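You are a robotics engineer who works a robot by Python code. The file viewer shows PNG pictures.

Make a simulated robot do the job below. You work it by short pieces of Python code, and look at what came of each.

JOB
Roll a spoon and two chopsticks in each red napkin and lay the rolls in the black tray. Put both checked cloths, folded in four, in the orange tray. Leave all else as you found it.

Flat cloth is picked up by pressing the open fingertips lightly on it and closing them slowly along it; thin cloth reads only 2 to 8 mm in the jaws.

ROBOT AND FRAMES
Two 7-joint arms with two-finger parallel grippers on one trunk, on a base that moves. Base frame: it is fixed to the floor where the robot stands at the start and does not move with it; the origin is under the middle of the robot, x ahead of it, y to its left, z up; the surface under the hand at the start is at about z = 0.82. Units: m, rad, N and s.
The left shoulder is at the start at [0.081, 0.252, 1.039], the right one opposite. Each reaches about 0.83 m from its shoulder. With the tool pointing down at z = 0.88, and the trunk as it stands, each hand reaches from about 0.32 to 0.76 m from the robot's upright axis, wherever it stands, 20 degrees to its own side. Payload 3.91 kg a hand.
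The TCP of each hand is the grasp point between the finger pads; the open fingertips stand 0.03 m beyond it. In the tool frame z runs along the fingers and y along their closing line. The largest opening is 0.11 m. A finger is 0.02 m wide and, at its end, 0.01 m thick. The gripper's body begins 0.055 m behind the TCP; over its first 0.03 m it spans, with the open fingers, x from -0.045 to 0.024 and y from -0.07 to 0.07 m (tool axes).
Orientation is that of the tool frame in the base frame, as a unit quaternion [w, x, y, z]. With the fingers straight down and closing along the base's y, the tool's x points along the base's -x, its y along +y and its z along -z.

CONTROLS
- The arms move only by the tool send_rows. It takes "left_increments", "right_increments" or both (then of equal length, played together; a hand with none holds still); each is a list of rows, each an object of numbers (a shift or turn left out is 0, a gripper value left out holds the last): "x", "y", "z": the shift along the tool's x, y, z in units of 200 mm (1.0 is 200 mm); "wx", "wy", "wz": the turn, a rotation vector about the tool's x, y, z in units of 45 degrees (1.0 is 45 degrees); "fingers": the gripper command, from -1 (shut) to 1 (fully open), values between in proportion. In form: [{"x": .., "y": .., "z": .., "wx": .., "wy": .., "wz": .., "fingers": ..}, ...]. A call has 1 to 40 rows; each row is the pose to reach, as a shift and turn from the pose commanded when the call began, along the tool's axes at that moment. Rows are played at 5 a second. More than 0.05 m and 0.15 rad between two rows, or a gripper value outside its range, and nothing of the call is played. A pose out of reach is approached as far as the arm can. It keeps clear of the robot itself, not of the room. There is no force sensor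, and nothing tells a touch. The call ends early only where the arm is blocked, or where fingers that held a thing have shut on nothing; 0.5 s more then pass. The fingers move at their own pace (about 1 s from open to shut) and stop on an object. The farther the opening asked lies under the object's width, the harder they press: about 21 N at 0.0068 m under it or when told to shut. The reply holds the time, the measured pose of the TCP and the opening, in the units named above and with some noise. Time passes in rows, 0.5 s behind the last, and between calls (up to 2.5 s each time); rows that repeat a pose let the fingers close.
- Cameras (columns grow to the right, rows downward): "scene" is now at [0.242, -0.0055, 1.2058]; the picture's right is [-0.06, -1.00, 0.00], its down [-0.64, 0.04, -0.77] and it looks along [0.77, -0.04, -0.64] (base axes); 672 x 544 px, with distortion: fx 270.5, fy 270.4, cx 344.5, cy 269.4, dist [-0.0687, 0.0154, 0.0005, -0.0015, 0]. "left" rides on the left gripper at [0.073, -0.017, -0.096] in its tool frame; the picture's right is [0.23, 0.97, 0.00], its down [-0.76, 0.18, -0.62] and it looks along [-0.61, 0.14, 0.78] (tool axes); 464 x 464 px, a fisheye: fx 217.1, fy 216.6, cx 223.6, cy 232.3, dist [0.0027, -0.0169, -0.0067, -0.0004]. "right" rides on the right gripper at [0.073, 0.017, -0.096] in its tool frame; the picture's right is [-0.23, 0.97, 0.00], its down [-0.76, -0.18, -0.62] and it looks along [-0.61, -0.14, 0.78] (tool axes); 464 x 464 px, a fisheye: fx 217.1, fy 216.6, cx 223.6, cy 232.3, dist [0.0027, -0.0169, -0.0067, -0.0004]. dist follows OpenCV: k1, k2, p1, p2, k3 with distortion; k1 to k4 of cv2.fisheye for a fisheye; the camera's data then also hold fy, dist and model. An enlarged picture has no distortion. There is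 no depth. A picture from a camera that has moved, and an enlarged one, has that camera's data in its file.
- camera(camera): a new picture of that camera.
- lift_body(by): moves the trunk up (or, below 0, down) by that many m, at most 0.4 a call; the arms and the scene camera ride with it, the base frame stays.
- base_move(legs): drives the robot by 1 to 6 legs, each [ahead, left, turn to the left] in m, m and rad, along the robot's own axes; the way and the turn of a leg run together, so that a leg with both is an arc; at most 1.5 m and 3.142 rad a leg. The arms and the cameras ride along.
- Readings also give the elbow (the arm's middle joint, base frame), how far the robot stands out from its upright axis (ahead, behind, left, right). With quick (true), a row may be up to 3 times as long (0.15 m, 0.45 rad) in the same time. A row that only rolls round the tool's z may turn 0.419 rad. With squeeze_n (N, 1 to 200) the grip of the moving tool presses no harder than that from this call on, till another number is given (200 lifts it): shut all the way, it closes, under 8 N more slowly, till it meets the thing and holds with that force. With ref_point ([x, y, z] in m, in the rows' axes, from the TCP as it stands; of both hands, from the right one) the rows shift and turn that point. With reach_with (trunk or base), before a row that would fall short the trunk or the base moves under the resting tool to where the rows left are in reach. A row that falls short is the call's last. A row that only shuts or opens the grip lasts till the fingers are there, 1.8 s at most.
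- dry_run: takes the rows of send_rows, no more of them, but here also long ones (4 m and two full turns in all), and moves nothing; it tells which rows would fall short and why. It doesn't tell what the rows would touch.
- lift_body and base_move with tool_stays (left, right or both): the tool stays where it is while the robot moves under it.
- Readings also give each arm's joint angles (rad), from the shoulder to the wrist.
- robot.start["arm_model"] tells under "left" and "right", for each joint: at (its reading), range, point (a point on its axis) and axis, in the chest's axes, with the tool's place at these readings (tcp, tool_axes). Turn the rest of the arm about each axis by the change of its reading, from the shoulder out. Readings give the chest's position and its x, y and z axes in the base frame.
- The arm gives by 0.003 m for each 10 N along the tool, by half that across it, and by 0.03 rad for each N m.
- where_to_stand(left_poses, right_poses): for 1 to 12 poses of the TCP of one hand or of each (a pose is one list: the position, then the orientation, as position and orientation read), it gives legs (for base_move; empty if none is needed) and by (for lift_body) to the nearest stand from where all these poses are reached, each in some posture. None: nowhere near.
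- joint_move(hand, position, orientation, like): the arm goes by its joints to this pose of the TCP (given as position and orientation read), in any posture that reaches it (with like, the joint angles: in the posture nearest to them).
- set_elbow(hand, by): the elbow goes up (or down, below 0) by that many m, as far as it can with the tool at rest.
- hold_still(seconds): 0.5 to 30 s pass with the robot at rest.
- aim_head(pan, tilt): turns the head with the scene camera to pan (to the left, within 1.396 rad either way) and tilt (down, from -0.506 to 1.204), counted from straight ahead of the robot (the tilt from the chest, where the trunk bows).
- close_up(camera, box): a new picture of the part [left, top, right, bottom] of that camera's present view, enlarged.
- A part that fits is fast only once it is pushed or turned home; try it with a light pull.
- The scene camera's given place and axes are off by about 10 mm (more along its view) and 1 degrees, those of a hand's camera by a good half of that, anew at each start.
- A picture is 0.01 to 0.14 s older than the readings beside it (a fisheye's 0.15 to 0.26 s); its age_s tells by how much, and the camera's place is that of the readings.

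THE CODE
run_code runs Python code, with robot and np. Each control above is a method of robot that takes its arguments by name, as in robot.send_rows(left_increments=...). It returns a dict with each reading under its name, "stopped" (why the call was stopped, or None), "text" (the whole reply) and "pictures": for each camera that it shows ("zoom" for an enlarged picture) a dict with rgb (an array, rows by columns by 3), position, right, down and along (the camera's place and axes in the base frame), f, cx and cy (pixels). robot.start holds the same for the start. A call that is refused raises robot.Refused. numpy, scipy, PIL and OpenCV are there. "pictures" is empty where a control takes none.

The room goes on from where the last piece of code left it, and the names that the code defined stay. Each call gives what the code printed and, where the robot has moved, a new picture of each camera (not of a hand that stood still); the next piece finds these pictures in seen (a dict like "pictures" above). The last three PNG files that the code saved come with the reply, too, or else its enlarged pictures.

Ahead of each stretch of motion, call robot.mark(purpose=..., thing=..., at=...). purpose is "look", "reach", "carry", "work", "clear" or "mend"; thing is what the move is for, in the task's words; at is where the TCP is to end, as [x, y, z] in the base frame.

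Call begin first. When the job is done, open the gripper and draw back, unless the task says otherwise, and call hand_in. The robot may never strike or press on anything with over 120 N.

Request:
begin()

```text
The code runs in /workdir/runs/start0.
t: 0.0
left_position: [0.4201, 0.1889, 1.0464]
left_orientation: [-0.002, -0.003, 1.0, 0.0]
left_opening: 0.11
left_joint angles: [2.667, 0.785, -1.548, 1.995, 2.065, -1.763, 1.269]
left_elbow: [0.3051, 0.4661, 1.164]
right_position: [0.2806, -0.4351, 0.999]
right_orientation: [0.004, 0.001, 1.0, 0.001]
right_opening: 0.11
right_joint angles: [1.529, 1.95, -0.515, 2.328, -1.091, 1.731, -2.601]
right_elbow: [0.0082, -0.567, 1.1239]
trunk travel left (down, up): [-0.3, 0.214]
robot x, y, heading: [-0.005, -0.0006, 0.004]
stands out: [0.47, 0.32, 0.53, 0.64]
chest position: [0.0641, 0.0, 1.0497]
chest axes: [[0.8327, 0.0, -0.5537], [0.0, 1.0, 0.0], [0.5537, 0.0, 0.8327]]
head pan, tilt: [-0.058, 0.693]
at 0 s; pictures: scene, right, left
```

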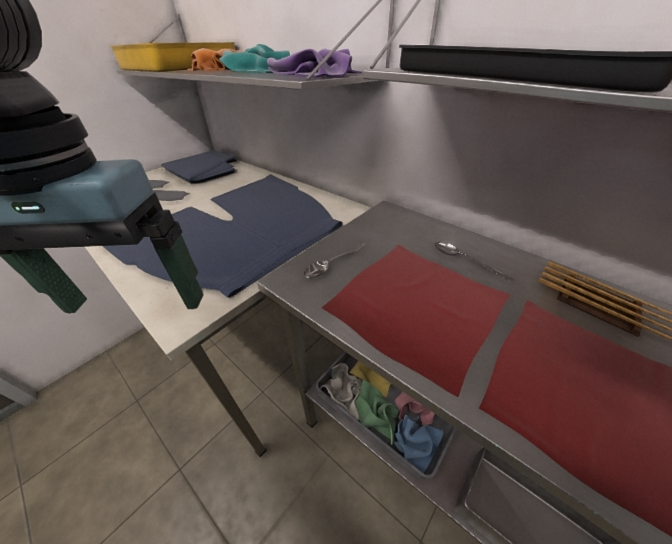

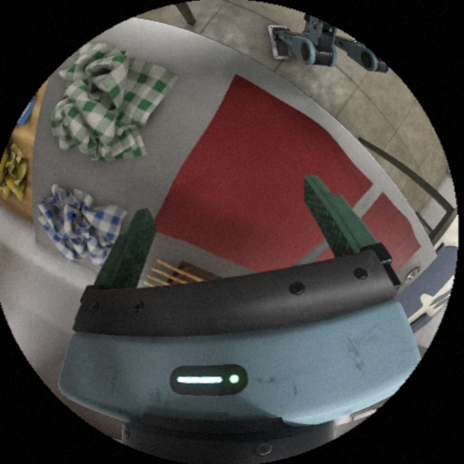

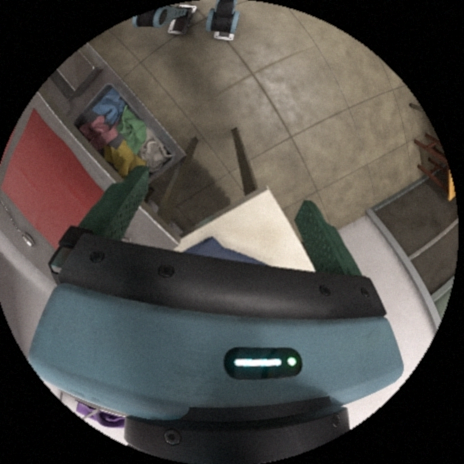

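```python
import json
print(robot.start.keys())
for k,v in robot.start.items():
    if k not in('pictures','text'): print(k, v)
print({k:(v if k!='rgb' else v.shape) for k,v in robot.start['pictures']['scene'].items()})
robot.mark(purpose="look", thing="table with napkins, cloths and trays", at=[0.2806,-0.4351,0.999])
r=robot.aim_head(pan=-0.85, tilt=0.65)
print(r['text'])
print(r['pictures'].keys())
```

```text
dict_keys(['stopped', 'text', 't', 'left_position', 'left_orientation', 'left_opening', 'left_joint angles', 'left_elbow', 'right_position', 'right_orientation', 'right_opening', 'right_joint angles', 'right_elbow', 'trunk travel left (down, up)', 'robot x, y, heading', 'stands out', 'chest position', 'chest axes', 'head pan, tilt', 'pictures', 'arm_model'])
stopped None
t 0.0
left_position [0.4201, 0.1889, 1.0464]
left_orientation [-0.002, -0.003, 1.0, 0.0]
left_opening 0.11
left_joint angles [2.667, 0.785, -1.548, 1.995, 2.065, -1.763, 1.269]
left_elbow [0.3051, 0.4661, 1.164]
right_position [0.2806, -0.4351, 0.999]
right_orientation [0.004, 0.001, 1.0, 0.001]
right_opening 0.11
right_joint angles [1.529, 1.95, -0.515, 2.328, -1.091, 1.731, -2.601]
right_elbow [0.0082, -0.567, 1.1239]
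trunk travel left (down, up) [-0.3, 0.214]
robot x, y, heading [-0.005, -0.0006, 0.004]
stands out [0.47, 0.32, 0.53, 0.64]
chest position [0.0641, 0.0, 1.0497]
chest axes [[0.8327, 0.0, -0.5537], [0.0, 1.0, 0.0], [0.5537, 0.0, 0.8327]]
head pan, tilt [-0.058, 0.693]
arm_model {'left': {'at': [2.66616, 0.78453, -1.54776, 1.99456, 2.06542, -1.76313, 1.2692], 'range': [[-1.15192, 2.96706], [-0.40143, 2.56563], [-2.56563, 2.56563], [0.03491, 2.51327], [-2.86234, 2.86234], [-2.00713, 2.00713], [-3.00197, 3.00197]], 'point': [[0.02, 0.182, 0.0], [0.02, 0.252, 0.0], [0.0523, 0.3225, 0.0628], [0.1369, 0.4659, 0.2286], [0.1635, 0.3845, 0.2854], [0.1934, 0.1891, 0.353], [0.2237, 0.1891, 0.3071]], 'axis': [[0.0, -1.0, 0.0], [-0.8891, 0.0, 0.4578], [-0.324, -0.7065, -0.6292], [0.8963, -0.0163, -0.4431], [-0.1428, 0.9354, -0.3234], [-0.7949, -0.3031, -0.5256], [-0.5515, -0.0001, 0.8342]], 'slides': [False, False, False, False, False, False, False], 'tcp': [0.2981, 0.1891, 0.1945], 'tool_axes': [[-0.8342, -0.0063, -0.5515], [-0.0053, 1.0, -0.0034], [0.5515, 0.0001, -0.8342]]}, 'right': {'at': [1.52926, 1.94883, -0.51505, 2.32827, -1.0917, 1.73206, -2.60089], 'range': [[-1.15192, 2.96706], [-0.40143, 2.56563], [-2.56563, 2.56563], [0.03491, 2.51327], [-2.86234, 2.86234], [-2.00713, 2.00713], [-3.00197, 3.00197]], 'point': [[0.02, -0.182, 0.0], [0.02, -0.252, 0.0], [-0.0168, -0.3448, 0.0015], [-0.0879, -0.5668, 0.0306], [-0.0256, -0.541, 0.1082], [0.1022, -0.4352, 0.2351], [0.1329, -0.4351, 0.1895]], 'axis': [[0.0, -1.0, 0.0], [-0.0414, 0.0, -0.9991], [-0.3688, -0.9294, 0.0153], [-0.7878, 0.3212, 0.5256], [0.6119, 0.5064, 0.6076], [-0.4262, 0.8582, -0.2861], [0.5594, 0.0015, -0.8289]], 'slides': [False, False, False, False, False, False, False], 'tcp': [0.2085, -0.4349, 0.0776], 'tool_axes':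 [[-0.8289, 0.0016, -0.5594], [0.0005, 1.0, 0.0021], [0.5594, 0.0015, -0.8289]]}}
{'position': array([ 0.242 , -0.0055,  1.2058]), 'right': array([-0.0573, -0.9984,  0.    ]), 'down': array([-0.6382,  0.0366, -0.769 ]), 'along': array([ 0.7677, -0.0441, -0.6393]), 'f': 270.5, 'cx': 344.5, 'cy': 269.4, 'fy': 270.4, 'dist': array([-0.0687,  0.0154,  0.0005, -0.0015,  0.    ]), 'model': 'radial', 'age_s': 0.022, 'rgb': (544, 672, 3)}
t: 1.5
left_position: [0.4201, 0.189, 1.0464]
left_orientation: [-0.002, -0.003, 1.0, 0.0]
left_opening: 0.11
left_joint angles: [2.667, 0.785, -1.548, 1.995, 2.065, -1.763, 1.269]
left_elbow: [0.3051, 0.4661, 1.164]
right_position: [0.2806, -0.4351, 0.999]
right_orientation: [0.004, 0.001, 1.0, 0.001]
right_opening: 0.11
right_joint angles: [1.529, 1.95, -0.515, 2.328, -1.091, 1.731, -2.601]
right_elbow: [0.0082, -0.567, 1.1239]
trunk travel left (down, up): [-0.3, 0.214]
robot x, y, heading: [-0.005, -0.0006, 0.004]
stands out: [0.47, 0.32, 0.53, 0.64]
chest position: [0.0641, 0.0, 1.0497]
chest axes: [[0.8327, 0.0, -0.5537], [0.0, 1.0, 0.0], [0.5537, 0.0, 0.8327]]
head pan, tilt: [-0.852, 0.648]
dict_keys([])
at 2 s; pictures: scene
```

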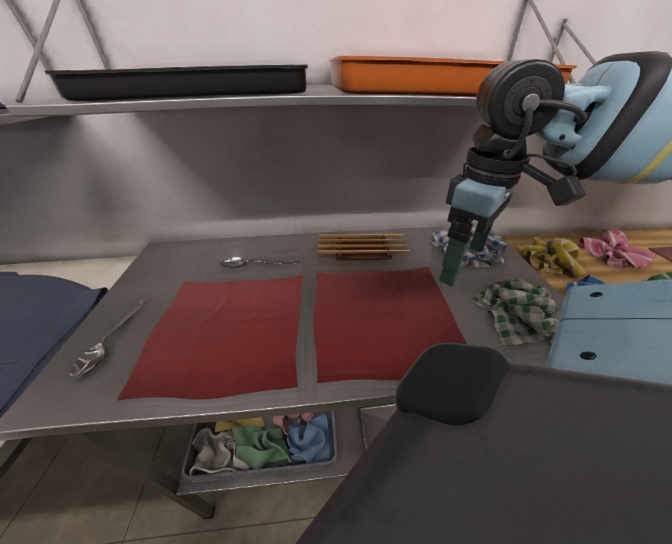

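```python
import cv2
from PIL import Image
from scipy.spatial.transform import Rotation as Rot
def ray(c,u,v):
    m=c.get('model')
    f=c['f']; fy=c.get('fy',f)
    K=np.array([[f,0,c['cx']],[0,fy,c['cy']],[0,0,1.]])
    p=np.array([[[u,v]]],float)
    if m=='radial':
        q=cv2.undistortPointsIter(p,K,np.array(c['dist'],float),None,None,(3,100,1e-9))[0,0]
        d=np.array([q[0],q[1],1])
    elif m is not None and 'fish' in m:
        x=(u-c['cx'])/f;y=(v-c['cy'])/fy; rd=np.hypot(x,y); k=c['dist']; t=rd
        for i in range(30):
            g=t*(1+k[0]*t**2+k[1]*t**4+k[2]*t**6+k[3]*t**8)-rd
            dg=1+3*k[0]*t**2+5*k[1]*t**4+7*k[2]*t**6+9*k[3]*t**8
            t-=g/dg
        d=np.array([np.sin(t)*x/max(rd,1e-9),np.sin(t)*y/max(rd,1e-9),np.cos(t)])
    else:
        d=np.array([(u-c['cx'])/f,(v-c['cy'])/fy,1])
    w=d[0]*np.array(c['right'])+d[1]*np.array(c['down'])+d[2]*np.array(c['along'])
    return np.array(c['position']),w/np.linalg.norm(w)
def onz(c,u,v,z):
    o,w=ray(c,u,v); return o+w*(z-o[2])/w[2]
def proj(c,P):
    P=np.atleast_2d(np.array(P,float))-np.array(c['position'])
    X=P@np.array(c['right']);Y=P@np.array(c['down']);Z=P@np.array(c['along'])
    m=c.get('model');f=c['f'];fy=c.get('fy',f)
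    if m=='radial':
        x=X/Z;y=Y/Z;k1,k2,p1,p2,k3=c['dist'];r2=x*x+y*y
        s=1+k1*r2+k2*r2**2+k3*r2**3
        xd=x*s+2*p1*x*y+p2*(r2+2*x*x);yd=y*s+p1*(r2+2*y*y)+2*p2*x*y
        bad=(Z<=0.01)|(r2>4); xd=np.where(bad,-99,xd)
    elif m is not None and 'fish' in m:
        r=np.hypot(X,Y);t=np.arctan2(r,Z);k=c['dist']
        td=t*(1+k[0]*t**2+k[1]*t**4+k[2]*t**6+k[3]*t**8)
        xd=td*X/np.maximum(r,1e-9);yd=td*Y/np.maximum(r,1e-9)
        xd=np.where(t>1.3,-99,xd)
    else:
        xd=X/Z;yd=Y/Z; xd=np.where(Z<=0.01,-99,xd)
    return np.stack([xd*f+c['cx'],yd*fy+c['cy']],-1)
def tri(obs):
    A=np.zeros((3,3));b=np.zeros(3);R=[]
    for c,u,v in obs:
        o,w=ray(c,u,v);M=np.eye(3)-np.outer(w,w);A+=M;b+=M@o;R.append((o,M))
    p=np.linalg.solve(A,b)
    return p,[round(float(np.linalg.norm(M@(p-o))),4) for o,M in R]
np.set_printoptions(precision=4,suppress=True)
S0=robot.start['pictures']['scene']; R0=robot.start['pictures']['right']; L0=robot.start['pictures']['left']
S1=seen['scene']
print({k:v for k,v in S1.items() if k!='rgb'})
print({k:v for k,v in R0.items() if k!='rgb'})
for n,(u,v) in dict(tFL=(259,283),tBL=(384,201),n1a=(323,307),n1b=(399,245),n1c=(510,294),n1d=(459,396),n2a=(480,407),n2b=(528,302)).items(): print(n,onz(S0,u,v,0.82))
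for n,(u,v) in dict(tBL=(150,243),n1a=(118,399),n1b=(184,282),n1c=(302,276),n1d=(297,387),n2a=(318,382),n2b=(317,273),n2c=(429,267),tF1=(0,431),tF2=(395,397),tBR=(500,227)).items(): print(n,onz(S1,u,v,0.82))
z1=robot.close_up(camera='scene',box=[200,190,440,330])['pictures']['zoom']
z2=robot.close_up(camera='scene',box=[30,260,210,420])['pictures']['zoom']
z3=robot.close_up(camera='scene',box=[410,200,610,360])['pictures']['zoom']
print({k:(v if k!='rgb' else v.shape) for k,v in z1.items()})
```

```text
{'position': array([ 0.2105, -0.0743,  1.2102]), 'right': array([-0.752 , -0.6592,  0.    ]), 'down': array([-0.3981,  0.4541, -0.7971]), 'along': array([ 0.5254, -0.5994, -0.6039]), 'f': 270.5, 'cx': 344.5, 'cy': 269.4, 'fy': 270.4, 'dist': array([-0.0687,  0.0154,  0.0005, -0.0015,  0.    ]), 'model': 'radial', 'age_s': 0.021}
{'position': array([ 0.2075, -0.4182,  1.0952]), 'right': array([0.2278, 0.9737, 0.0038]), 'down': array([ 0.757 , -0.1795,  0.6283]), 'along': array([ 0.6125, -0.1402, -0.7779]), 'f': 217.1, 'cx': 223.6, 'cy': 232.3, 'fy': 216.6, 'dist': array([ 0.0027, -0.0169, -0.0067, -0.0004]), 'model': 'fisheye', 'age_s': 0.176}
tFL [0.6707 0.151  0.82  ]
tBL [ 1.0439 -0.1798  0.82  ]
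n1a [0.5953 0.0154 0.82  ]
n1b [ 0.7933 -0.1745  0.82  ]
n1c [ 0.6067 -0.3686  0.82  ]
n1d [ 0.4086 -0.1819  0.82  ]
n2a [ 0.3905 -0.2063  0.82  ]
n2b [ 0.5822 -0.3943  0.82  ]
tBL [ 1.0481 -0.191   0.82  ]
n1a [0.5933 0.0073 0.82  ]
n1b [ 0.7955 -0.1829  0.82  ]
n1c [ 0.6073 -0.3777  0.82  ]
n1d [ 0.408  -0.1895  0.82  ]
n2a [ 0.3899 -0.2167  0.82  ]
n2b [ 0.5893 -0.4085  0.82  ]
n2c [ 0.4015 -0.6047  0.82  ]
tF1 [0.6645 0.1335 0.82  ]
tF2 [ 0.2861 -0.2748  0.82  ]
tBR [ 0.3299 -0.9457  0.82  ]
{'position': array([ 0.2105, -0.0743,  1.2102]), 'right': array([-0.752 , -0.6592,  0.    ]), 'down': array([-0.3981,  0.4541, -0.7971]), 'along': array([ 0.5254, -0.5994, -0.6039]), 'f': 742.3, 'cx': 405.4, 'cy': 298.8, 'age_s': 0.021, 'rgb': (544, 672, 3)}
at 2 s; pictures: 004_zoom.png, 005_zoom.png, 006_zoom.png
```

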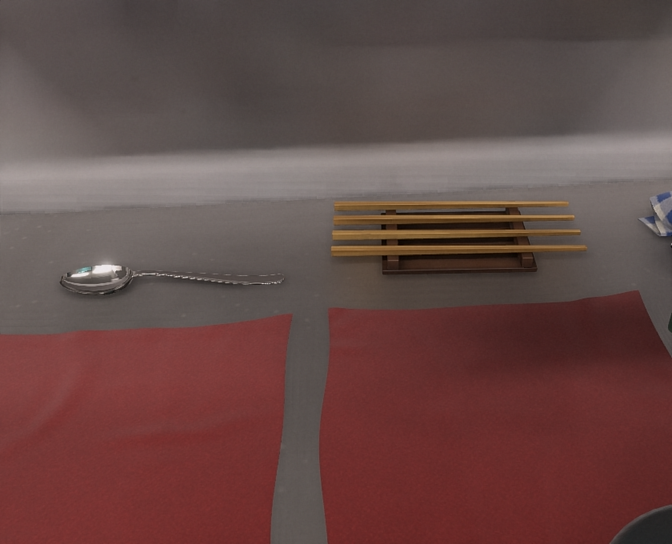

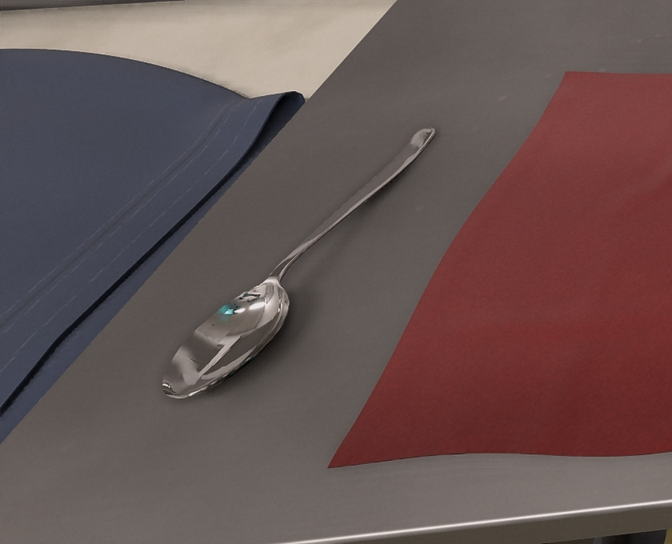

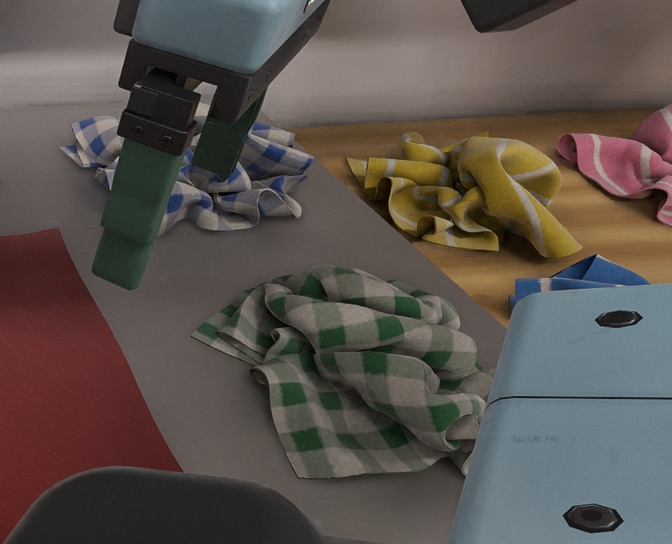

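```python
TH=np.radians(-43.3)
def Rz(a): return np.array([[np.cos(a),-np.sin(a),0],[np.sin(a),np.cos(a),0],[0,0,1]])
RT=Rz(TH)
def T2B(p): return np.array(p,float)@RT.T
def B2T(p): return np.array(p,float)@RT
def ortho(c,z,X0,X1,Y0,Y1,s=1000,grid=0.05):
    H=int(round((X1-X0)*s));W=int(round((Y1-Y0)*s))
    X=X1-(np.arange(H)+.5)/s;Y=Y1-(np.arange(W)+.5)/s
    XX,YY=np.meshgrid(X,Y,indexing='ij')
    P=T2B(np.stack([XX.ravel(),YY.ravel(),np.full(XX.size,z)],1))
    uv=proj(c,P).astype(np.float32).reshape(H,W,2)
    im=cv2.remap(np.ascontiguousarray(c['rgb']),uv[...,0],uv[...,1],cv2.INTER_CUBIC)
    if grid:
        ov=im.copy()
        for x in np.arange(np.ceil(X0/grid-1e-6)*grid,X1,grid):
            v=int((X1-x)*s);cv2.line(ov,(0,v),(W,v),(255,255,0),1)
        for y in np.arange(np.ceil(Y0/grid-1e-6)*grid,Y1,grid):
            u=int((Y1-y)*s);cv2.line(ov,(u,0),(u,H),(255,255,0),1)
        im=cv2.addWeighted(ov,0.25,im,0.75,0)
        for x in np.arange(np.ceil(X0/grid-1e-6)*grid,X1,grid):
            v=int((X1-x)*s);cv2.putText(im,'%.2f'%x,(2,v-2),0,0.38,(255,255,0),1)
        for y in np.arange(np.ceil(Y0/grid-1e-6)*grid,Y1,grid):
            u=int((Y1-y)*s);cv2.putText(im,'%.2f'%y,(u+1,H-4),0,0.38,(255,255,0),1)
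    return im
def save(im,n): Image.fromarray(im).save(n)
save(ortho(S1,0.82,0.3,1.0,-0.6,0.65),'o1.png')
save(ortho(R0,0.82,0.3,1.0,-0.6,0.65),'o2.png')
a=ortho(R0,0.0,-0.5,0.6,-0.7,0.7,s=450,grid=0.1);b=ortho(L0,0.0,-0.5,0.6,-0.7,0.7,s=450,grid=0.1)
save(np.hstack([a,b]),'o3.png')
print('black tray TL',[ (B2T(p),e) for p,e in [tri([(S0,401,45),(S1,45,71)])]])
for n,(c,u,v) in dict(w1=(R0,320,40),w2=(R0,280,42),w3=(R0,385,66),w4=(L0,222,38),w5=(L0,180,32)).items(): print(n,onz(c,u,v,0.05))
p,e=tri([(S1,429,267),(R0,154,227)]);print(B2T(p),e)
p,e=tri([(S1,318,382),(R0,373,184)]);print(B2T(p),e)
```

```text
black tray TL [(array([0.6857, 0.4608, 1.2196]), [0.0004, 0.0004])]
w1 [0.0113 0.0925 0.05  ]
w2 [ 0.0266 -0.1142  0.05  ]
w3 [0.1078 0.5015 0.05  ]
w4 [0.0913 0.1037 0.05  ]
w5 [ 0.0875 -0.0966  0.05  ]
[ 0.6695 -0.1518  0.84  ] [0.008, 0.008]
[0.4222 0.1068 0.8296] [0.0046, 0.0046]
at 2 s; pictures: o1.png, o2.png, o3.png
```

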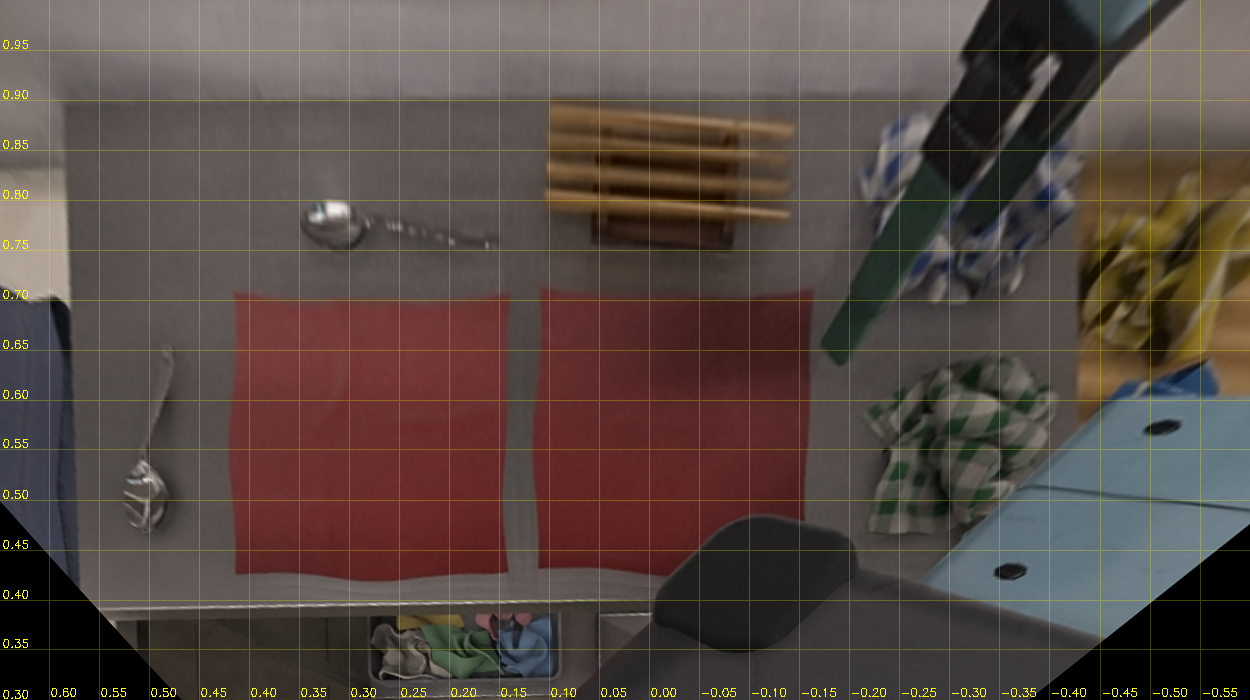

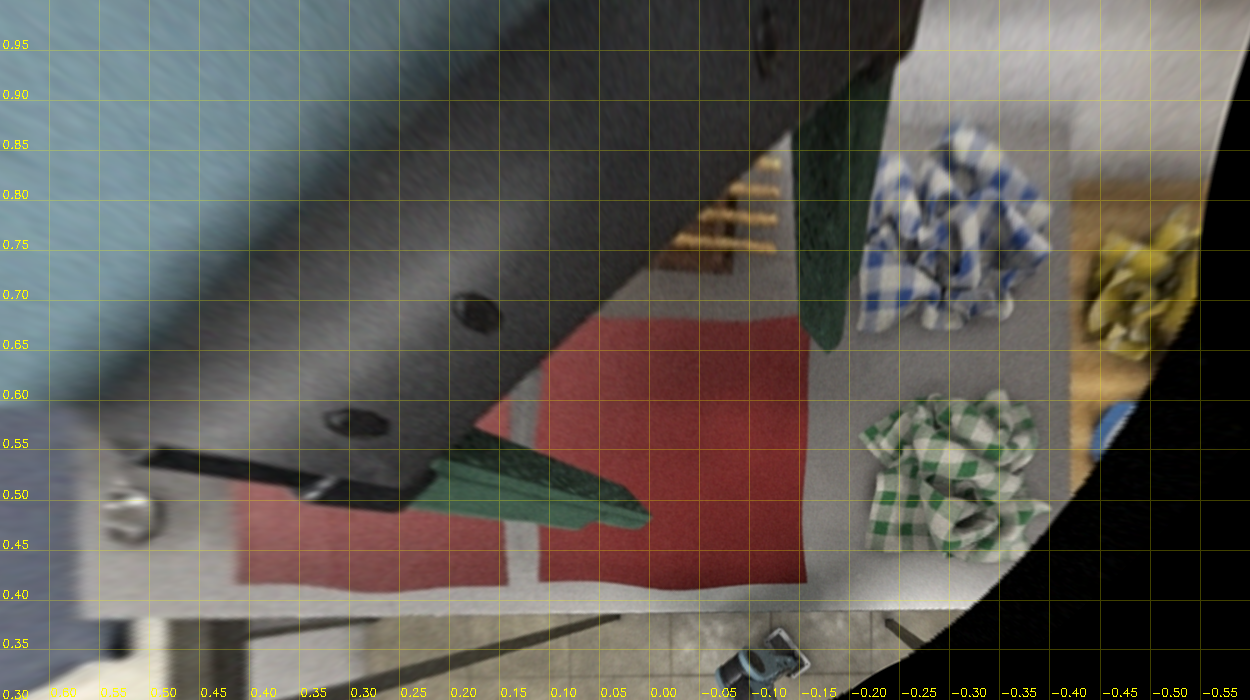

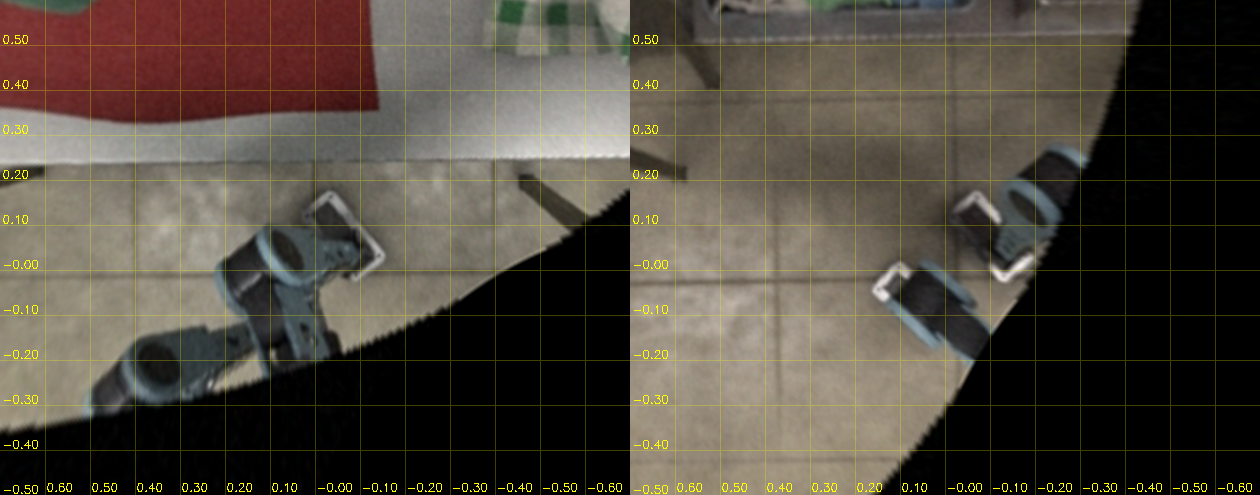

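```python
for n,(c,u,v,z) in dict(wleg=(S0,262,455,0),sleg=(S0,311,426,0),wcorner=(S0,168,354,0.75),wcornerL=(L0,266,188,0.75),wlegL=(L0,236,129,0),slegL=(L0,195,138,0),slegR=(R0,192,24,0)).items(): print(n,B2T(onz(c,u,v,z)))
p,e=tri([(S0,168,354),(L0,266,188)]);print('white corner',B2T(p),e)
p,e=tri([(S0,259,283),(L0,177,250)]);print('steel corner',B2T(p),e)
AM=robot.start['arm_model']
def fk(side,q,chest,full=False):
    m=AM[side];R=np.eye(3);t=np.zeros(3);pts=[];axs=[]
    for i in range(7):
        p=R@np.array(m['point'][i])+t;a=R@np.array(m['axis'][i]);a/=np.linalg.norm(a)
        pts.append(p);axs.append(a)
        Ri=Rot.from_rotvec(a*(q[i]-m['at'][i])).as_matrix()
        R=Ri@R;t=Ri@(t-p)+p
    cp,cR=chest
    P=cp+cR@(R@np.array(m['tcp'])+t);RR=cR@R@np.array(m['tool_axes']).T
    if full: return P,RR,[cp+cR@p for p in pts],[cR@a for a in axs]
    return P,RR
def chest_of(r): return np.array(r['chest position']),np.array(r['chest axes']).T
def q2R(q): return Rot.from_quat([q[1],q[2],q[3],q[0]]).as_matrix()
def R2q(R):
    q=Rot.from_matrix(R).as_quat();return [float(q[3]),float(q[0]),float(q[1]),float(q[2])]
for s in('left','right'):
    P,RR,pts,axs=fk(s,r[s+'_joint angles'],chest_of(r),True);print(P,RR,np.array(pts))
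z1=robot.close_up(camera='scene',box=[0,0,340,140])['pictures']['zoom']
z2=robot.close_up(camera='scene',box=[300,0,640,140])['pictures']['zoom']
z3=robot.close_up(camera='scene',box=[300,215,430,285])['pictures']['zoom']
```

```text
wleg [ 0.2193  0.6131 -0.    ]
sleg [0.4201 0.5449 0.    ]
wcorner [0.1791 0.6124 0.75  ]
wcornerL [0.1701 0.5747 0.75  ]
wlegL [0.2027 0.5862 0.    ]
slegL [0.4082 0.5085 0.    ]
slegR [ 0.2069 -0.4591 -0.    ]
white corner [0.1716 0.5382 0.822 ] [0.008, 0.008]
steel corner [0.3801 0.563  0.8241] [0.0024, 0.0024]
[0.42   0.1893 1.0468] [[-1.     -0.0063 -0.0016]
 [-0.0063  1.      0.0002]
 [ 0.0016  0.0002 -1.    ]] [[0.0808 0.182  1.0386]
 [0.0808 0.252  1.0386]
 [0.1424 0.3225 1.0731]
 [0.3045 0.466  1.1644]
 [0.3581 0.3846 1.197 ]
 [0.4204 0.1892 1.2367]
 [0.4203 0.1892 1.1817]]
[ 0.2807 -0.435   0.999 ] [[-1.      0.0025  0.0073]
 [ 0.0025  1.      0.002 ]
 [-0.0073  0.002  -1.    ]] [[ 0.0808 -0.182   1.0386]
 [ 0.0808 -0.252   1.0386]
 [ 0.0509 -0.3448  1.0603]
 [ 0.0076 -0.5667  1.1241]
 [ 0.1025 -0.541   1.1542]
 [ 0.2793 -0.4354  1.189 ]
 [ 0.2796 -0.4352  1.134 ]]
at 2 s; pictures: 007_zoom.png, 008_zoom.png, 009_zoom.png
```

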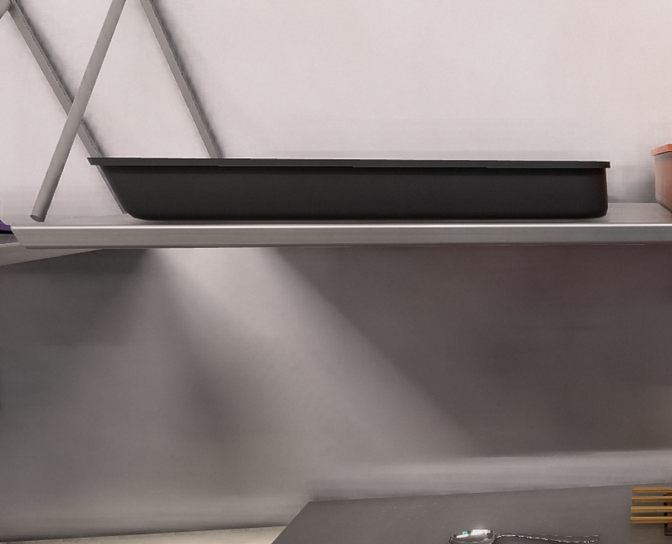

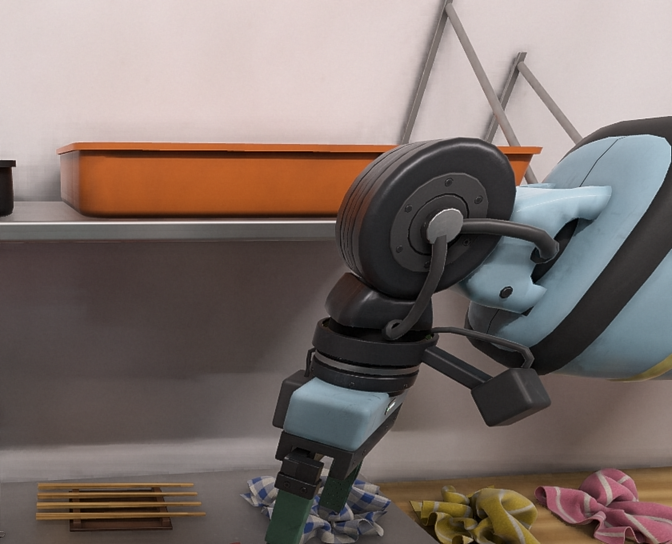

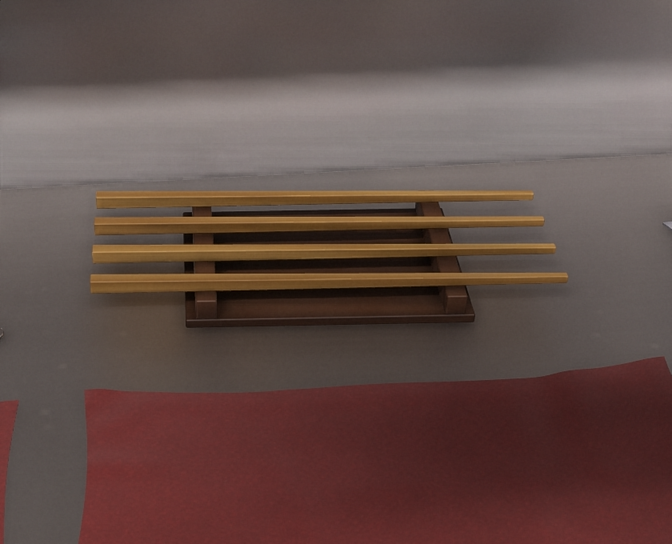

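```python
ST={'r':r}
def upd(r):
    if 'left_position' in r: ST['r']=r
    if r.get('stopped'): print('STOPPED',r['stopped'])
    return r
def base_to(X,Y,head=TH,**kw):
    x,y,h=ST['r']['robot x, y, heading']
    p=T2B([X,Y,0])-np.array([x,y,0]);d=(Rz(h).T@p)[:2];th=head-h
    if abs(th)>1e-3:
        V=np.array([[np.sin(th),-(1-np.cos(th))],[1-np.cos(th),np.sin(th)]])/th;d=np.linalg.solve(V,d)
    return upd(robot.base_move(legs=[[float(d[0]),float(d[1]),float(th)]],**kw))
def show(r=None):
    r=r or ST['r']
    x,y,h=r['robot x, y, heading']
    print('t',r['t'],'base',B2T([x,y,0])[:2],'head %.3f'%(h-TH),'chest',B2T(r['chest position']),'trunk',r['trunk travel left (down, up)'])
    for s in('left','right'):
        R=RT.T@q2R(r[s+'_orientation'])
        print(s,B2T(r[s+'_position']),'z',R[:,2].round(2),'y',R[:,1].round(2),'open',r[s+'_opening'],'elb',B2T(r[s+'_elbow']).round(3),'q',r[s+'_joint angles'])
robot.mark(purpose="reach", thing="spoon and red napkin", at=list(map(float,T2B([0.47,0.39,1.046]))))
r=base_to(0.05,0.20)
print(r['text'])
r=upd(robot.aim_head(pan=0.0,tilt=0.75));show()
```

```text
t: 4.2
left_position: [0.6135, -0.0419, 1.0463]
left_orientation: [-0.002, 0.368, 0.93, 0.001]
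left_opening: 0.11
left_joint angles: [2.667, 0.785, -1.548, 1.995, 2.065, -1.763, 1.269]
left_elbow: [0.7198, 0.238, 1.1639]
right_position: [0.0827, -0.3985, 0.9988]
right_orientation: [0.004, 0.371, 0.928, 0.0]
right_opening: 0.11
right_joint angles: [1.529, 1.95, -0.515, 2.328, -1.091, 1.731, -2.601]
right_elbow: [-0.206, -0.3059, 1.1239]
trunk travel left (down, up): [-0.3, 0.214]
robot x, y, heading: [0.1765, 0.106, -0.757]
stands out: [0.47, 0.32, 0.53, 0.64]
chest position: [0.2251, 0.066, 1.0496]
chest axes: [[0.6037, -0.5734, -0.5539], [0.6886, 0.7252, -0.0002], [0.4018, -0.3813, 0.8326]]
head pan, tilt: [-0.852, 0.648]
t 5.8 base [0.0559 0.1983] head -0.001 chest [0.1185 0.2023 1.0497] trunk [-0.3, 0.214]
left [0.4751 0.39   1.0464] z [-0.  0. -1.] y [-0.  1.  0.] open 0.11 elb [0.361 0.667 1.164] q [2.667, 0.784, -1.548, 1.995, 2.065, -1.763, 1.269]
right [ 0.3333 -0.2335  0.9988] z [ 0.01  0.   -1.  ] y [0. 1. 0.] open 0.11 elb [ 0.06  -0.364  1.124] q [1.529, 1.95, -0.515, 2.328, -1.091, 1.731, -2.601]
at 6 s; pictures: scene, right, left
```

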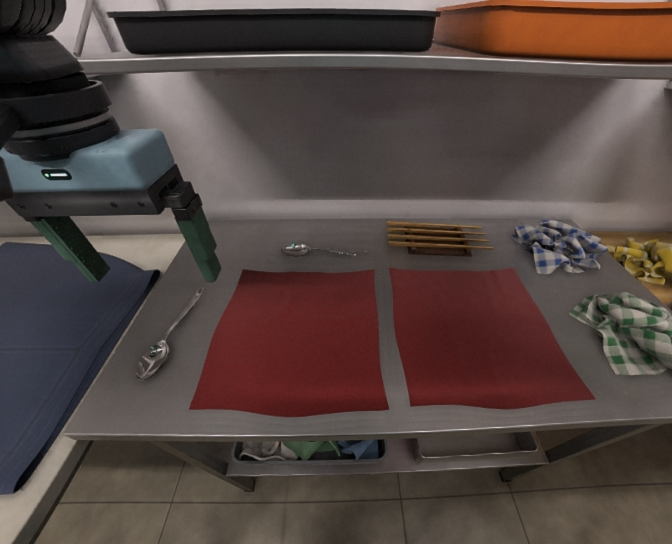

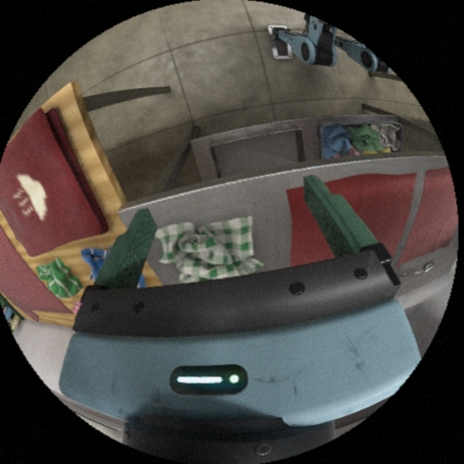

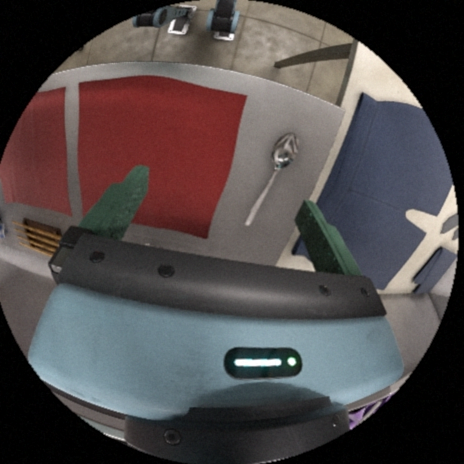

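```python
S2=seen['scene'];R2=seen['right'];L2=seen['left']
def crops(items,name,half=12,sc=8,cols=8):
    tiles=[]
    for lab,c,u,v in items:
        M=np.array([[sc,0,-(u-half)*sc],[0,sc,-(v-half)*sc]],float)
        t=cv2.warpAffine(np.ascontiguousarray(c['rgb']),M,(2*half*sc,2*half*sc),flags=cv2.INTER_CUBIC)
        t=np.clip(t.astype(float)*1.4,0,255).astype(np.uint8)
        m=half*sc
        cv2.line(t,(m-6,m),(m+6,m),(0,255,255),1);cv2.line(t,(m,m-6),(m,m+6),(0,255,255),1)
        cv2.putText(t,lab,(2,12),0,0.45,(255,255,0),1);cv2.rectangle(t,(0,0),(2*m-1,2*m-1),(0,0,0),1);tiles.append(t)
    while len(tiles)%cols: tiles.append(np.zeros_like(tiles[0]))
    save(np.vstack([np.hstack(tiles[i:i+cols]) for i in range(0,len(tiles),cols)]),name)
CAM=dict(S0=S0,S1=S1,S2=S2,R0=R0,R2=R2,L0=L0,L2=L2)
OBS=[('S0','1a',323,307),('S0','1b',399,245),('S0','1c',510,294),('S0','1d',459,396),('S0','2a',480,407),('S0','2b',528,302),
('S1','1a',118,399),('S1','1b',184,282),('S1','1c',302,276),('S1','1d',297,387),('S1','2a',318,382),('S1','2b',317,273),('S1','2c',429,267),
('S2','1a',189,408),('S2','1b',243,269),('S2','1c',374,269),('S2','1d',389,409),('S2','2a',410,405),('S2','2b',390,268),('S2','2c',513,268),('S2','2d',595,399),
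('R0','2d',236,73),('R0','2c',154,227),('R0','2a',373,184),('R0','1d',383,192),('R0','1a',419,243),
('R2','2d',287,190),('R2','2a',417,173),('R2','1d',426,171),
('L2','1a',247,96),('L2','1b',208,238),('L2','1d',79,82),('L2','2a',66,87),('L2','2b',71,215),('L0','1a',104,192),('L0','1d',34,109)]
def redness(c):
    im=c['rgb'].astype(np.float32);return (im[...,0]-0.5*(im[...,1]+im[...,2]))/(im.sum(-1)/3+5)
O2=[]
for cn,pn,u,v in OBS:
    g=cv2.GaussianBlur(redness(CAM[cn]),(0,0),0.7)
    p=cv2.cornerSubPix(g,np.array([[[u,v]]],np.float32),(4,4),(-1,-1),(3,50,0.01))[0,0]
    O2.append((cn,pn,float(p[0]),float(p[1])))
crops([(cn+pn,CAM[cn],u,v) for cn,pn,u,v in O2],'c.png',half=10,sc=7,cols=9)
print([(a,b,round(u,1),round(v,1)) for a,b,u,v in O2])
```

```text
[('S0', '1a', 321.5, 307.3), ('S0', '1b', 398.2, 244.1), ('S0', '1c', 510.2, 294.1), ('S0', '1d', 457.6, 396.1), ('S0', '2a', 478.6, 407.6), ('S0', '2b', 526.5, 300.0), ('S1', '1a', 117.2, 399.2), ('S1', '1b', 183.2, 281.2), ('S1', '1c', 302.6, 274.6), ('S1', '1d', 296.8, 386.0), ('S1', '2a', 317.3, 382.3), ('S1', '2b', 315.9, 272.8), ('S1', '2c', 427.9, 266.4), ('S2', '1a', 189.0, 408.6), ('S2', '1b', 242.7, 269.5), ('S2', '1c', 373.6, 269.2), ('S2', '1d', 388.2, 408.6), ('S2', '2a', 410.4, 405.4), ('S2', '2b', 388.8, 267.6), ('S2', '2c', 513.6, 267.6), ('S2', '2d', 594.6, 398.5), ('R0', '2d', 235.6, 74.6), ('R0', '2c', 156.3, 226.2), ('R0', '2a', 371.8, 183.4), ('R0', '1d', 382.4, 192.4), ('R0', '1a', 420.2, 245.9), ('R2', '2d', 286.4, 189.9), ('R2', '2a', 416.2, 172.8), ('R2', '1d', 426.4, 169.7), ('L2', '1a', 246.0, 95.7), ('L2', '1b', 206.1, 238.0), ('L2', '1d', 78.9, 82.8), ('L2', '2a', 64.6, 86.9), ('L2', '2b', 71.6, 216.0), ('L0', '1a', 103.8, 192.7), ('L0', '1d', 33.3, 108.2)]
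at 6 s; pictures: c.png
```

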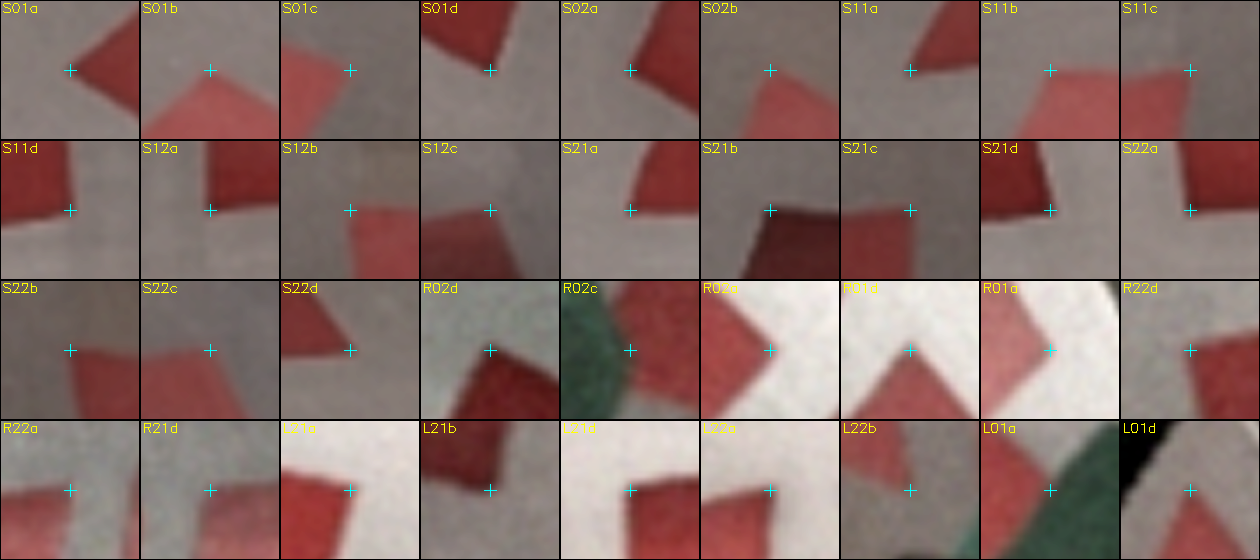

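```python
from scipy.optimize import least_squares
O2=[o for o in O2 if (o[0],o[1]) not in(('R0','2c'),('L0','1a'))]
CAL={'S':np.zeros(6),'R':np.zeros(6),'L':np.zeros(6)}
def cal(c,k,d=None):
    d=CAL[k] if d is None else d
    M=np.array([c['right'],c['down'],c['along']],float).T
    U,_,Vt=np.linalg.svd(M);M=U@Vt
    M2=M@Rot.from_rotvec(d[3:]).as_matrix()
    o=dict(c);o['position']=np.array(c['position'])+M@d[:3];o['right'],o['down'],o['along']=M2.T
    return o
PN=['1a','1b','1c','1d','2a','2b','2c','2d']
KNOWN=[]
def fit():
    p0=[onz(S2,*[(u,v) for cn,pn,u,v in O2 if cn=='S2' and pn==n][0],0.82)[:2] for n in PN]
    x0=np.r_[np.zeros(18),0.82,np.ravel(p0)]
    def res(x):
        D=dict(S=x[:6],R=x[6:12],L=x[12:18]);P={n:np.r_[x[19+2*i:21+2*i],x[18]] for i,n in enumerate(PN)}
        e=[(proj(cal(CAM[cn],cn[0],D[cn[0]]),P[pn])[0]-[u,v])/(0.7 if cn[0]=='S' else 1.5) for cn,pn,u,v in O2]
        e+=[(proj(cal(CAM[cn],cn[0],D[cn[0]]),Pk)[0]-[u,v])/3 for cn,Pk,u,v in KNOWN]
        return np.r_[np.ravel(e),x[:3]/0.008,x[3:6]/0.012,x[6:9]/0.004,x[9:12]/0.008,x[12:15]/0.004,x[15:18]/0.008]
    s=least_squares(res,x0);x=s.x
    print('cost',s.cost,'z',x[18],'sd',np.sqrt(np.diag(np.linalg.inv(s.jac.T@s.jac)))[18]);print(x[:18].reshape(3,6))
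    CAL.update(S=x[:6],R=x[6:12],L=x[12:18])
    for i,n in enumerate(PN): print(n,B2T(np.r_[x[19+2*i:21+2*i],x[18]]))
    print(np.round(s.fun[:2*len(O2)],1))
    return x
x=fit()
def tipcorners(pos,q,op):
    R=q2R(q);return [np.array(pos)+R@np.array([sx*0.01,sy*(op/2+d),0.03]) for sy in(-1,1) for sx in(-1,1) for d in(0,0.01)]
def overlay(c,pts,box,sc):
    l,t,rr,b=box
    M=np.array([[sc,0,-l*sc],[0,sc,-t*sc]],float)
    im=cv2.warpAffine(np.ascontiguousarray(c['rgb']),M,((rr-l)*sc,(b-t)*sc),flags=cv2.INTER_CUBIC)
    im=np.clip(im*1.5,0,255).astype(np.uint8)
    for u,v in proj(c,pts): cv2.circle(im,(int((u-l)*sc),int((v-t)*sc)),2,(255,0,255),-1)
    return im
st=robot.start
a=overlay(cal(S2,'S'),tipcorners(r['left_position'],r['left_orientation'],0.11),(60,230,240,300),5)
b=overlay(cal(S1,'S'),tipcorners(st['right_position'],st['right_orientation'],0.11),(380,225,560,295),5)
save(np.vstack([a,b]),'c.png')
```

```text
cost 4.279712592913758 z 0.8188434573524015 sd 0.003421477411051768
[[ 0.0034  0.0061 -0.0045 -0.014   0.0036 -0.0032]
 [-0.0018 -0.002  -0.0007  0.0019  0.0003 -0.006 ]
 [-0.0015  0.0019  0.001  -0.0054  0.0001  0.0006]]
1a [0.4109 0.4051 0.8188]
1b [0.6819 0.4026 0.8188]
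1c [0.6826 0.1351 0.8188]
1d [0.4129 0.1373 0.8188]
2a [0.4165 0.1065 0.8188]
2b [0.687  0.104  0.8188]
2c [ 0.6875 -0.1628  0.8188]
2d [ 0.4171 -0.1605  0.8188]
[ 0.1 -0.2  0.   0.3 -0.  -0.1 -0.2 -0.2  0.5 -0.2  0.  -0.2 -0.2 -0.2
  0.3  0.4 -0.2  0.   0.1  0.1 -0.2 -0.1  0.3 -0.2 -0.1 -0.2 -0.   0.1
 -0.3 -0.   0.2  0.  -0.1  0.   0.1  0.2 -0.1  0.3  0.   0.2 -0.2  0.2
 -0.3 -0.   0.5  0.2 -0.3 -0.4  0.5 -0.2 -0.   0.2  0.1 -0.3 -0.6  0.2
 -0.4 -0.1 -0.   0.8 -0.2  0.1  0.4 -0.1  0.2 -0.2  0.2 -0.1]
at 6 s; pictures: c.png
```

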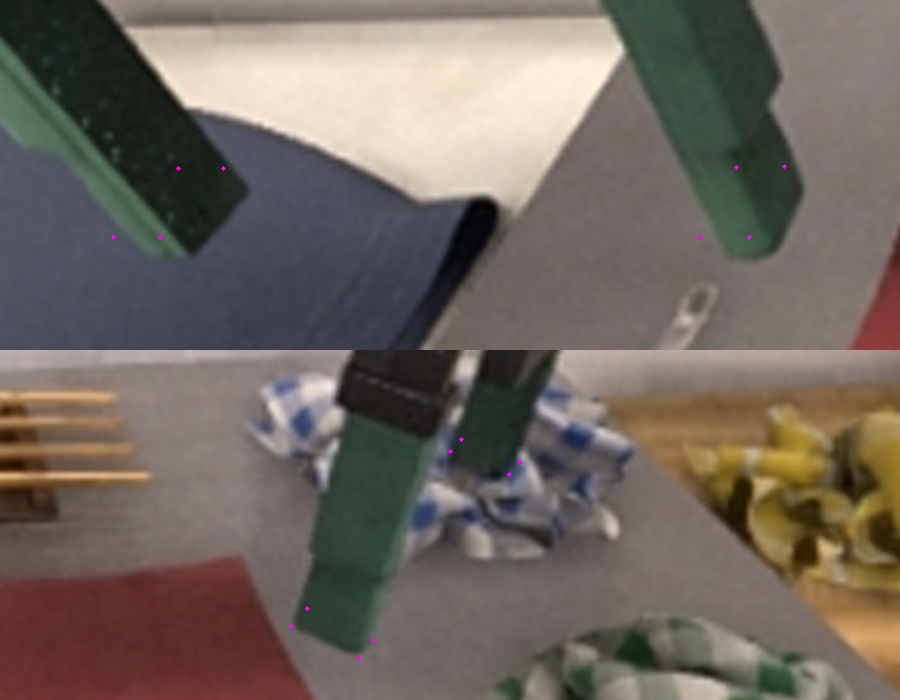

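```python
ZT=0.819
cS0,cS1,cS2,cR0,cR2,cL2=cal(S0,'S'),cal(S1,'S'),cal(S2,'S'),cal(R0,'R'),cal(R2,'R'),cal(L2,'L')
def triT(n,obs):
    p,e=tri(obs);print(n,B2T(p),e);return B2T(p)
triT('black TL',[(cS0,401,45),(cS1,45,71),(cS2,107,12)])
triT('black TR',[(cS1,307,65),(cS2,440,11)])
triT('orange TL',[(cS1,334,57),(cS2,488,1)])
triT('shelf L top',[(cS0,364,71),(cS1,8,106),(cS2,79,61)])
def zoom(cam,box):
    return cal(robot.close_up(camera=cam,box=box)['pictures']['zoom'],dict(scene='S',left='L',right='R')[cam])
Z1=zoom('scene',[120,270,240,390]);Z2=zoom('scene',[375,200,505,280]);Z3=zoom('left',[220,120,330,235])
```

```text
black TL [0.6402 0.4286 1.2096] [0.0004, 0.0003, 0.0007]
black TR [0.6684 0.0951 1.2103] [0.0006, 0.0006]
orange TL [0.6379 0.0586 1.2185] [0.0001, 0.0001]
shelf L top [0.6233 0.4794 1.1732] [0.0048, 0.0028, 0.0076]
at 6 s; pictures: 013_zoom.png, 014_zoom.png, 015_zoom.png
```

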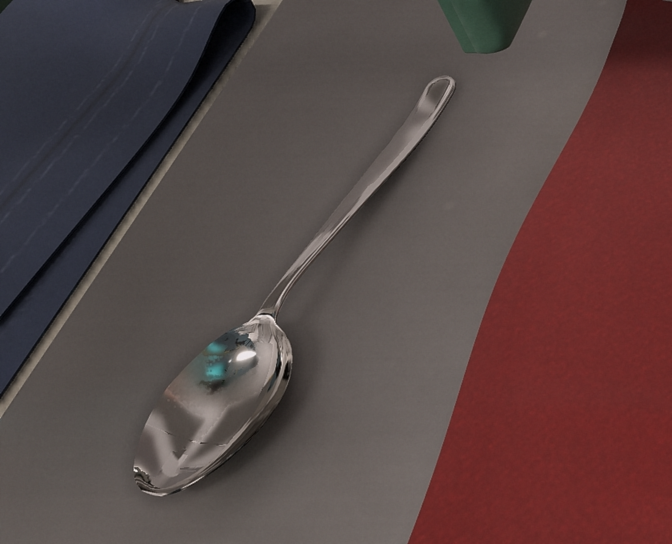

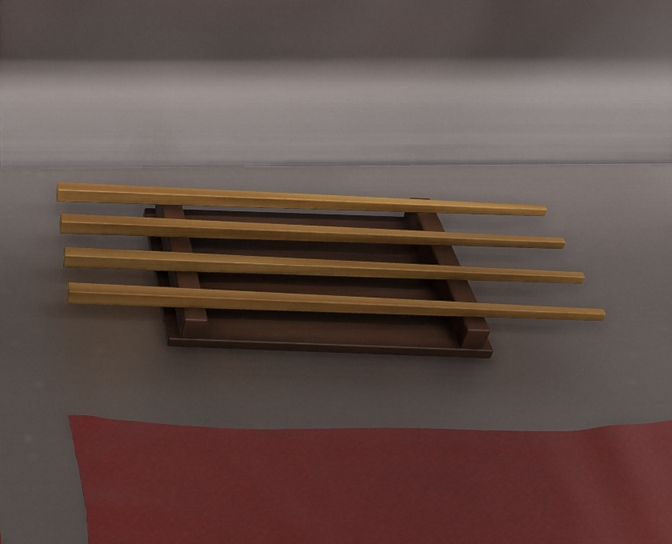

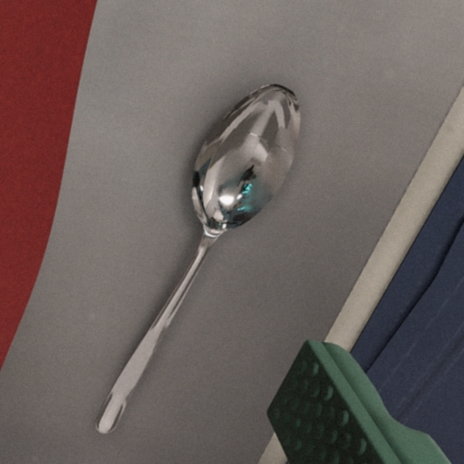

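```python
cz3=cal(z3,'S')
triT('sp tip',[(Z1,147,493),(Z3,284,86)]);triT('sp neck',[(Z1,266,314),(Z3,212,233)]);triT('sp end',[(Z1,446,77),(Z3,103,431)])
print(B2T(onz(Z3,194,170,0.83)),B2T(onz(Z3,285,180,0.83)))
L1=[(91,283),(93,253),(95,225),(96,200)];Rr1=[(568,277),(555,248),(544,220),(533,195)]
L2_=[(69,293),(65,257),(61,223),(57,192)];Rr2=[(605,314),(584,277),(565,242),(546,210)]
for i in range(4):
    triT('L%d'%i,[(cz3,*L1[i]),(Z2,*L2_[i])]);triT('R%d'%i,[(cz3,*Rr1[i]),(Z2,*Rr2[i])])
    print('   z=.837',B2T(onz(Z2,*L2_[i],0.837)),B2T(onz(Z2,*Rr2[i],0.837)))
triT('restFL',[(cz3,186,326),(Z2,168,346)]);triT('restFR',[(cz3,474,321),(Z2,492,358)]);triT('railtop',[(cz3,448,296),(Z2,468,331)])
triT('n2b',[(cz3,86,390),(Z2,69,415)])
for u,v in[(79,62),(200,56),(340,54),(500,56),(660,62)]: print('shelf top',B2T(onz(cS2,u,v,1.17)))
print('back edge',B2T(onz(Z2,300,165,ZT)),'front',B2T(onz(cS2,340,433,ZT)),B2T(onz(cS2,65,433,ZT)),B2T(onz(cS2,660,419,ZT)))
Z4=zoom('scene',[60,0,260,110]);Z5=zoom('scene',[380,0,580,110])
```

```text
sp tip [0.4437 0.4864 0.8315] [0.0003, 0.0003]
sp neck [0.5072 0.4821 0.8297] [0.0013, 0.0013]
sp end [0.6362 0.4732 0.8127] [0.001, 0.001]
[0.4821 0.4646 0.83  ] [0.4771 0.504  0.83  ]
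L0 [0.7453 0.0986 0.8365] [0.0001, 0.0001]
R0 [ 0.7339 -0.1306  0.8341] [0.0002, 0.0002]
   z=.837 [0.7446 0.0988 0.837 ] [ 0.7306 -0.1281  0.837 ]
L1 [0.7713 0.0972 0.8365] [0.0001, 0.0001]
R1 [ 0.7589 -0.1313  0.8347] [0.0002, 0.0002]
   z=.837 [0.7704 0.0974 0.837 ] [ 0.7563 -0.1294  0.837 ]
L2 [0.7982 0.0957 0.8358] [0.0001, 0.0001]
R2 [ 0.7848 -0.1329  0.8349] [0.0002, 0.0002]
   z=.837 [0.7964 0.0961 0.837 ] [ 0.7821 -0.1312  0.837 ]
L3 [0.8235 0.0947 0.8355] [0.0001, 0.0001]
R3 [ 0.8112 -0.1345  0.834 ] [0.0002, 0.0002]
   z=.837 [0.8215 0.095  0.837 ] [ 0.8072 -0.132   0.837 ]
restFL [0.7326 0.0547 0.8175] [0.0002, 0.0002]
restFR [ 0.7235 -0.0837  0.8182] [0.0, 0.0]
railtop [ 0.7264 -0.0701  0.8313] [0.0003, 0.0003]
n2b [0.6902 0.103  0.8158] [0.0001, 0.0001]
shelf top [0.6582 0.4984 1.17  ]
shelf top [0.6882 0.3701 1.17  ]
shelf top [0.6892 0.2013 1.17  ]
shelf top [ 0.7333 -0.0147  1.17  ]
shelf top [ 0.7365 -0.2469  1.17  ]
back edge [ 0.8727 -0.0373  0.819 ] front [0.3837 0.2015 0.819 ] [0.3768 0.5564 0.819 ] [ 0.3882 -0.2351  0.819 ]
at 6 s; pictures: 016_zoom.png, 017_zoom.png
```

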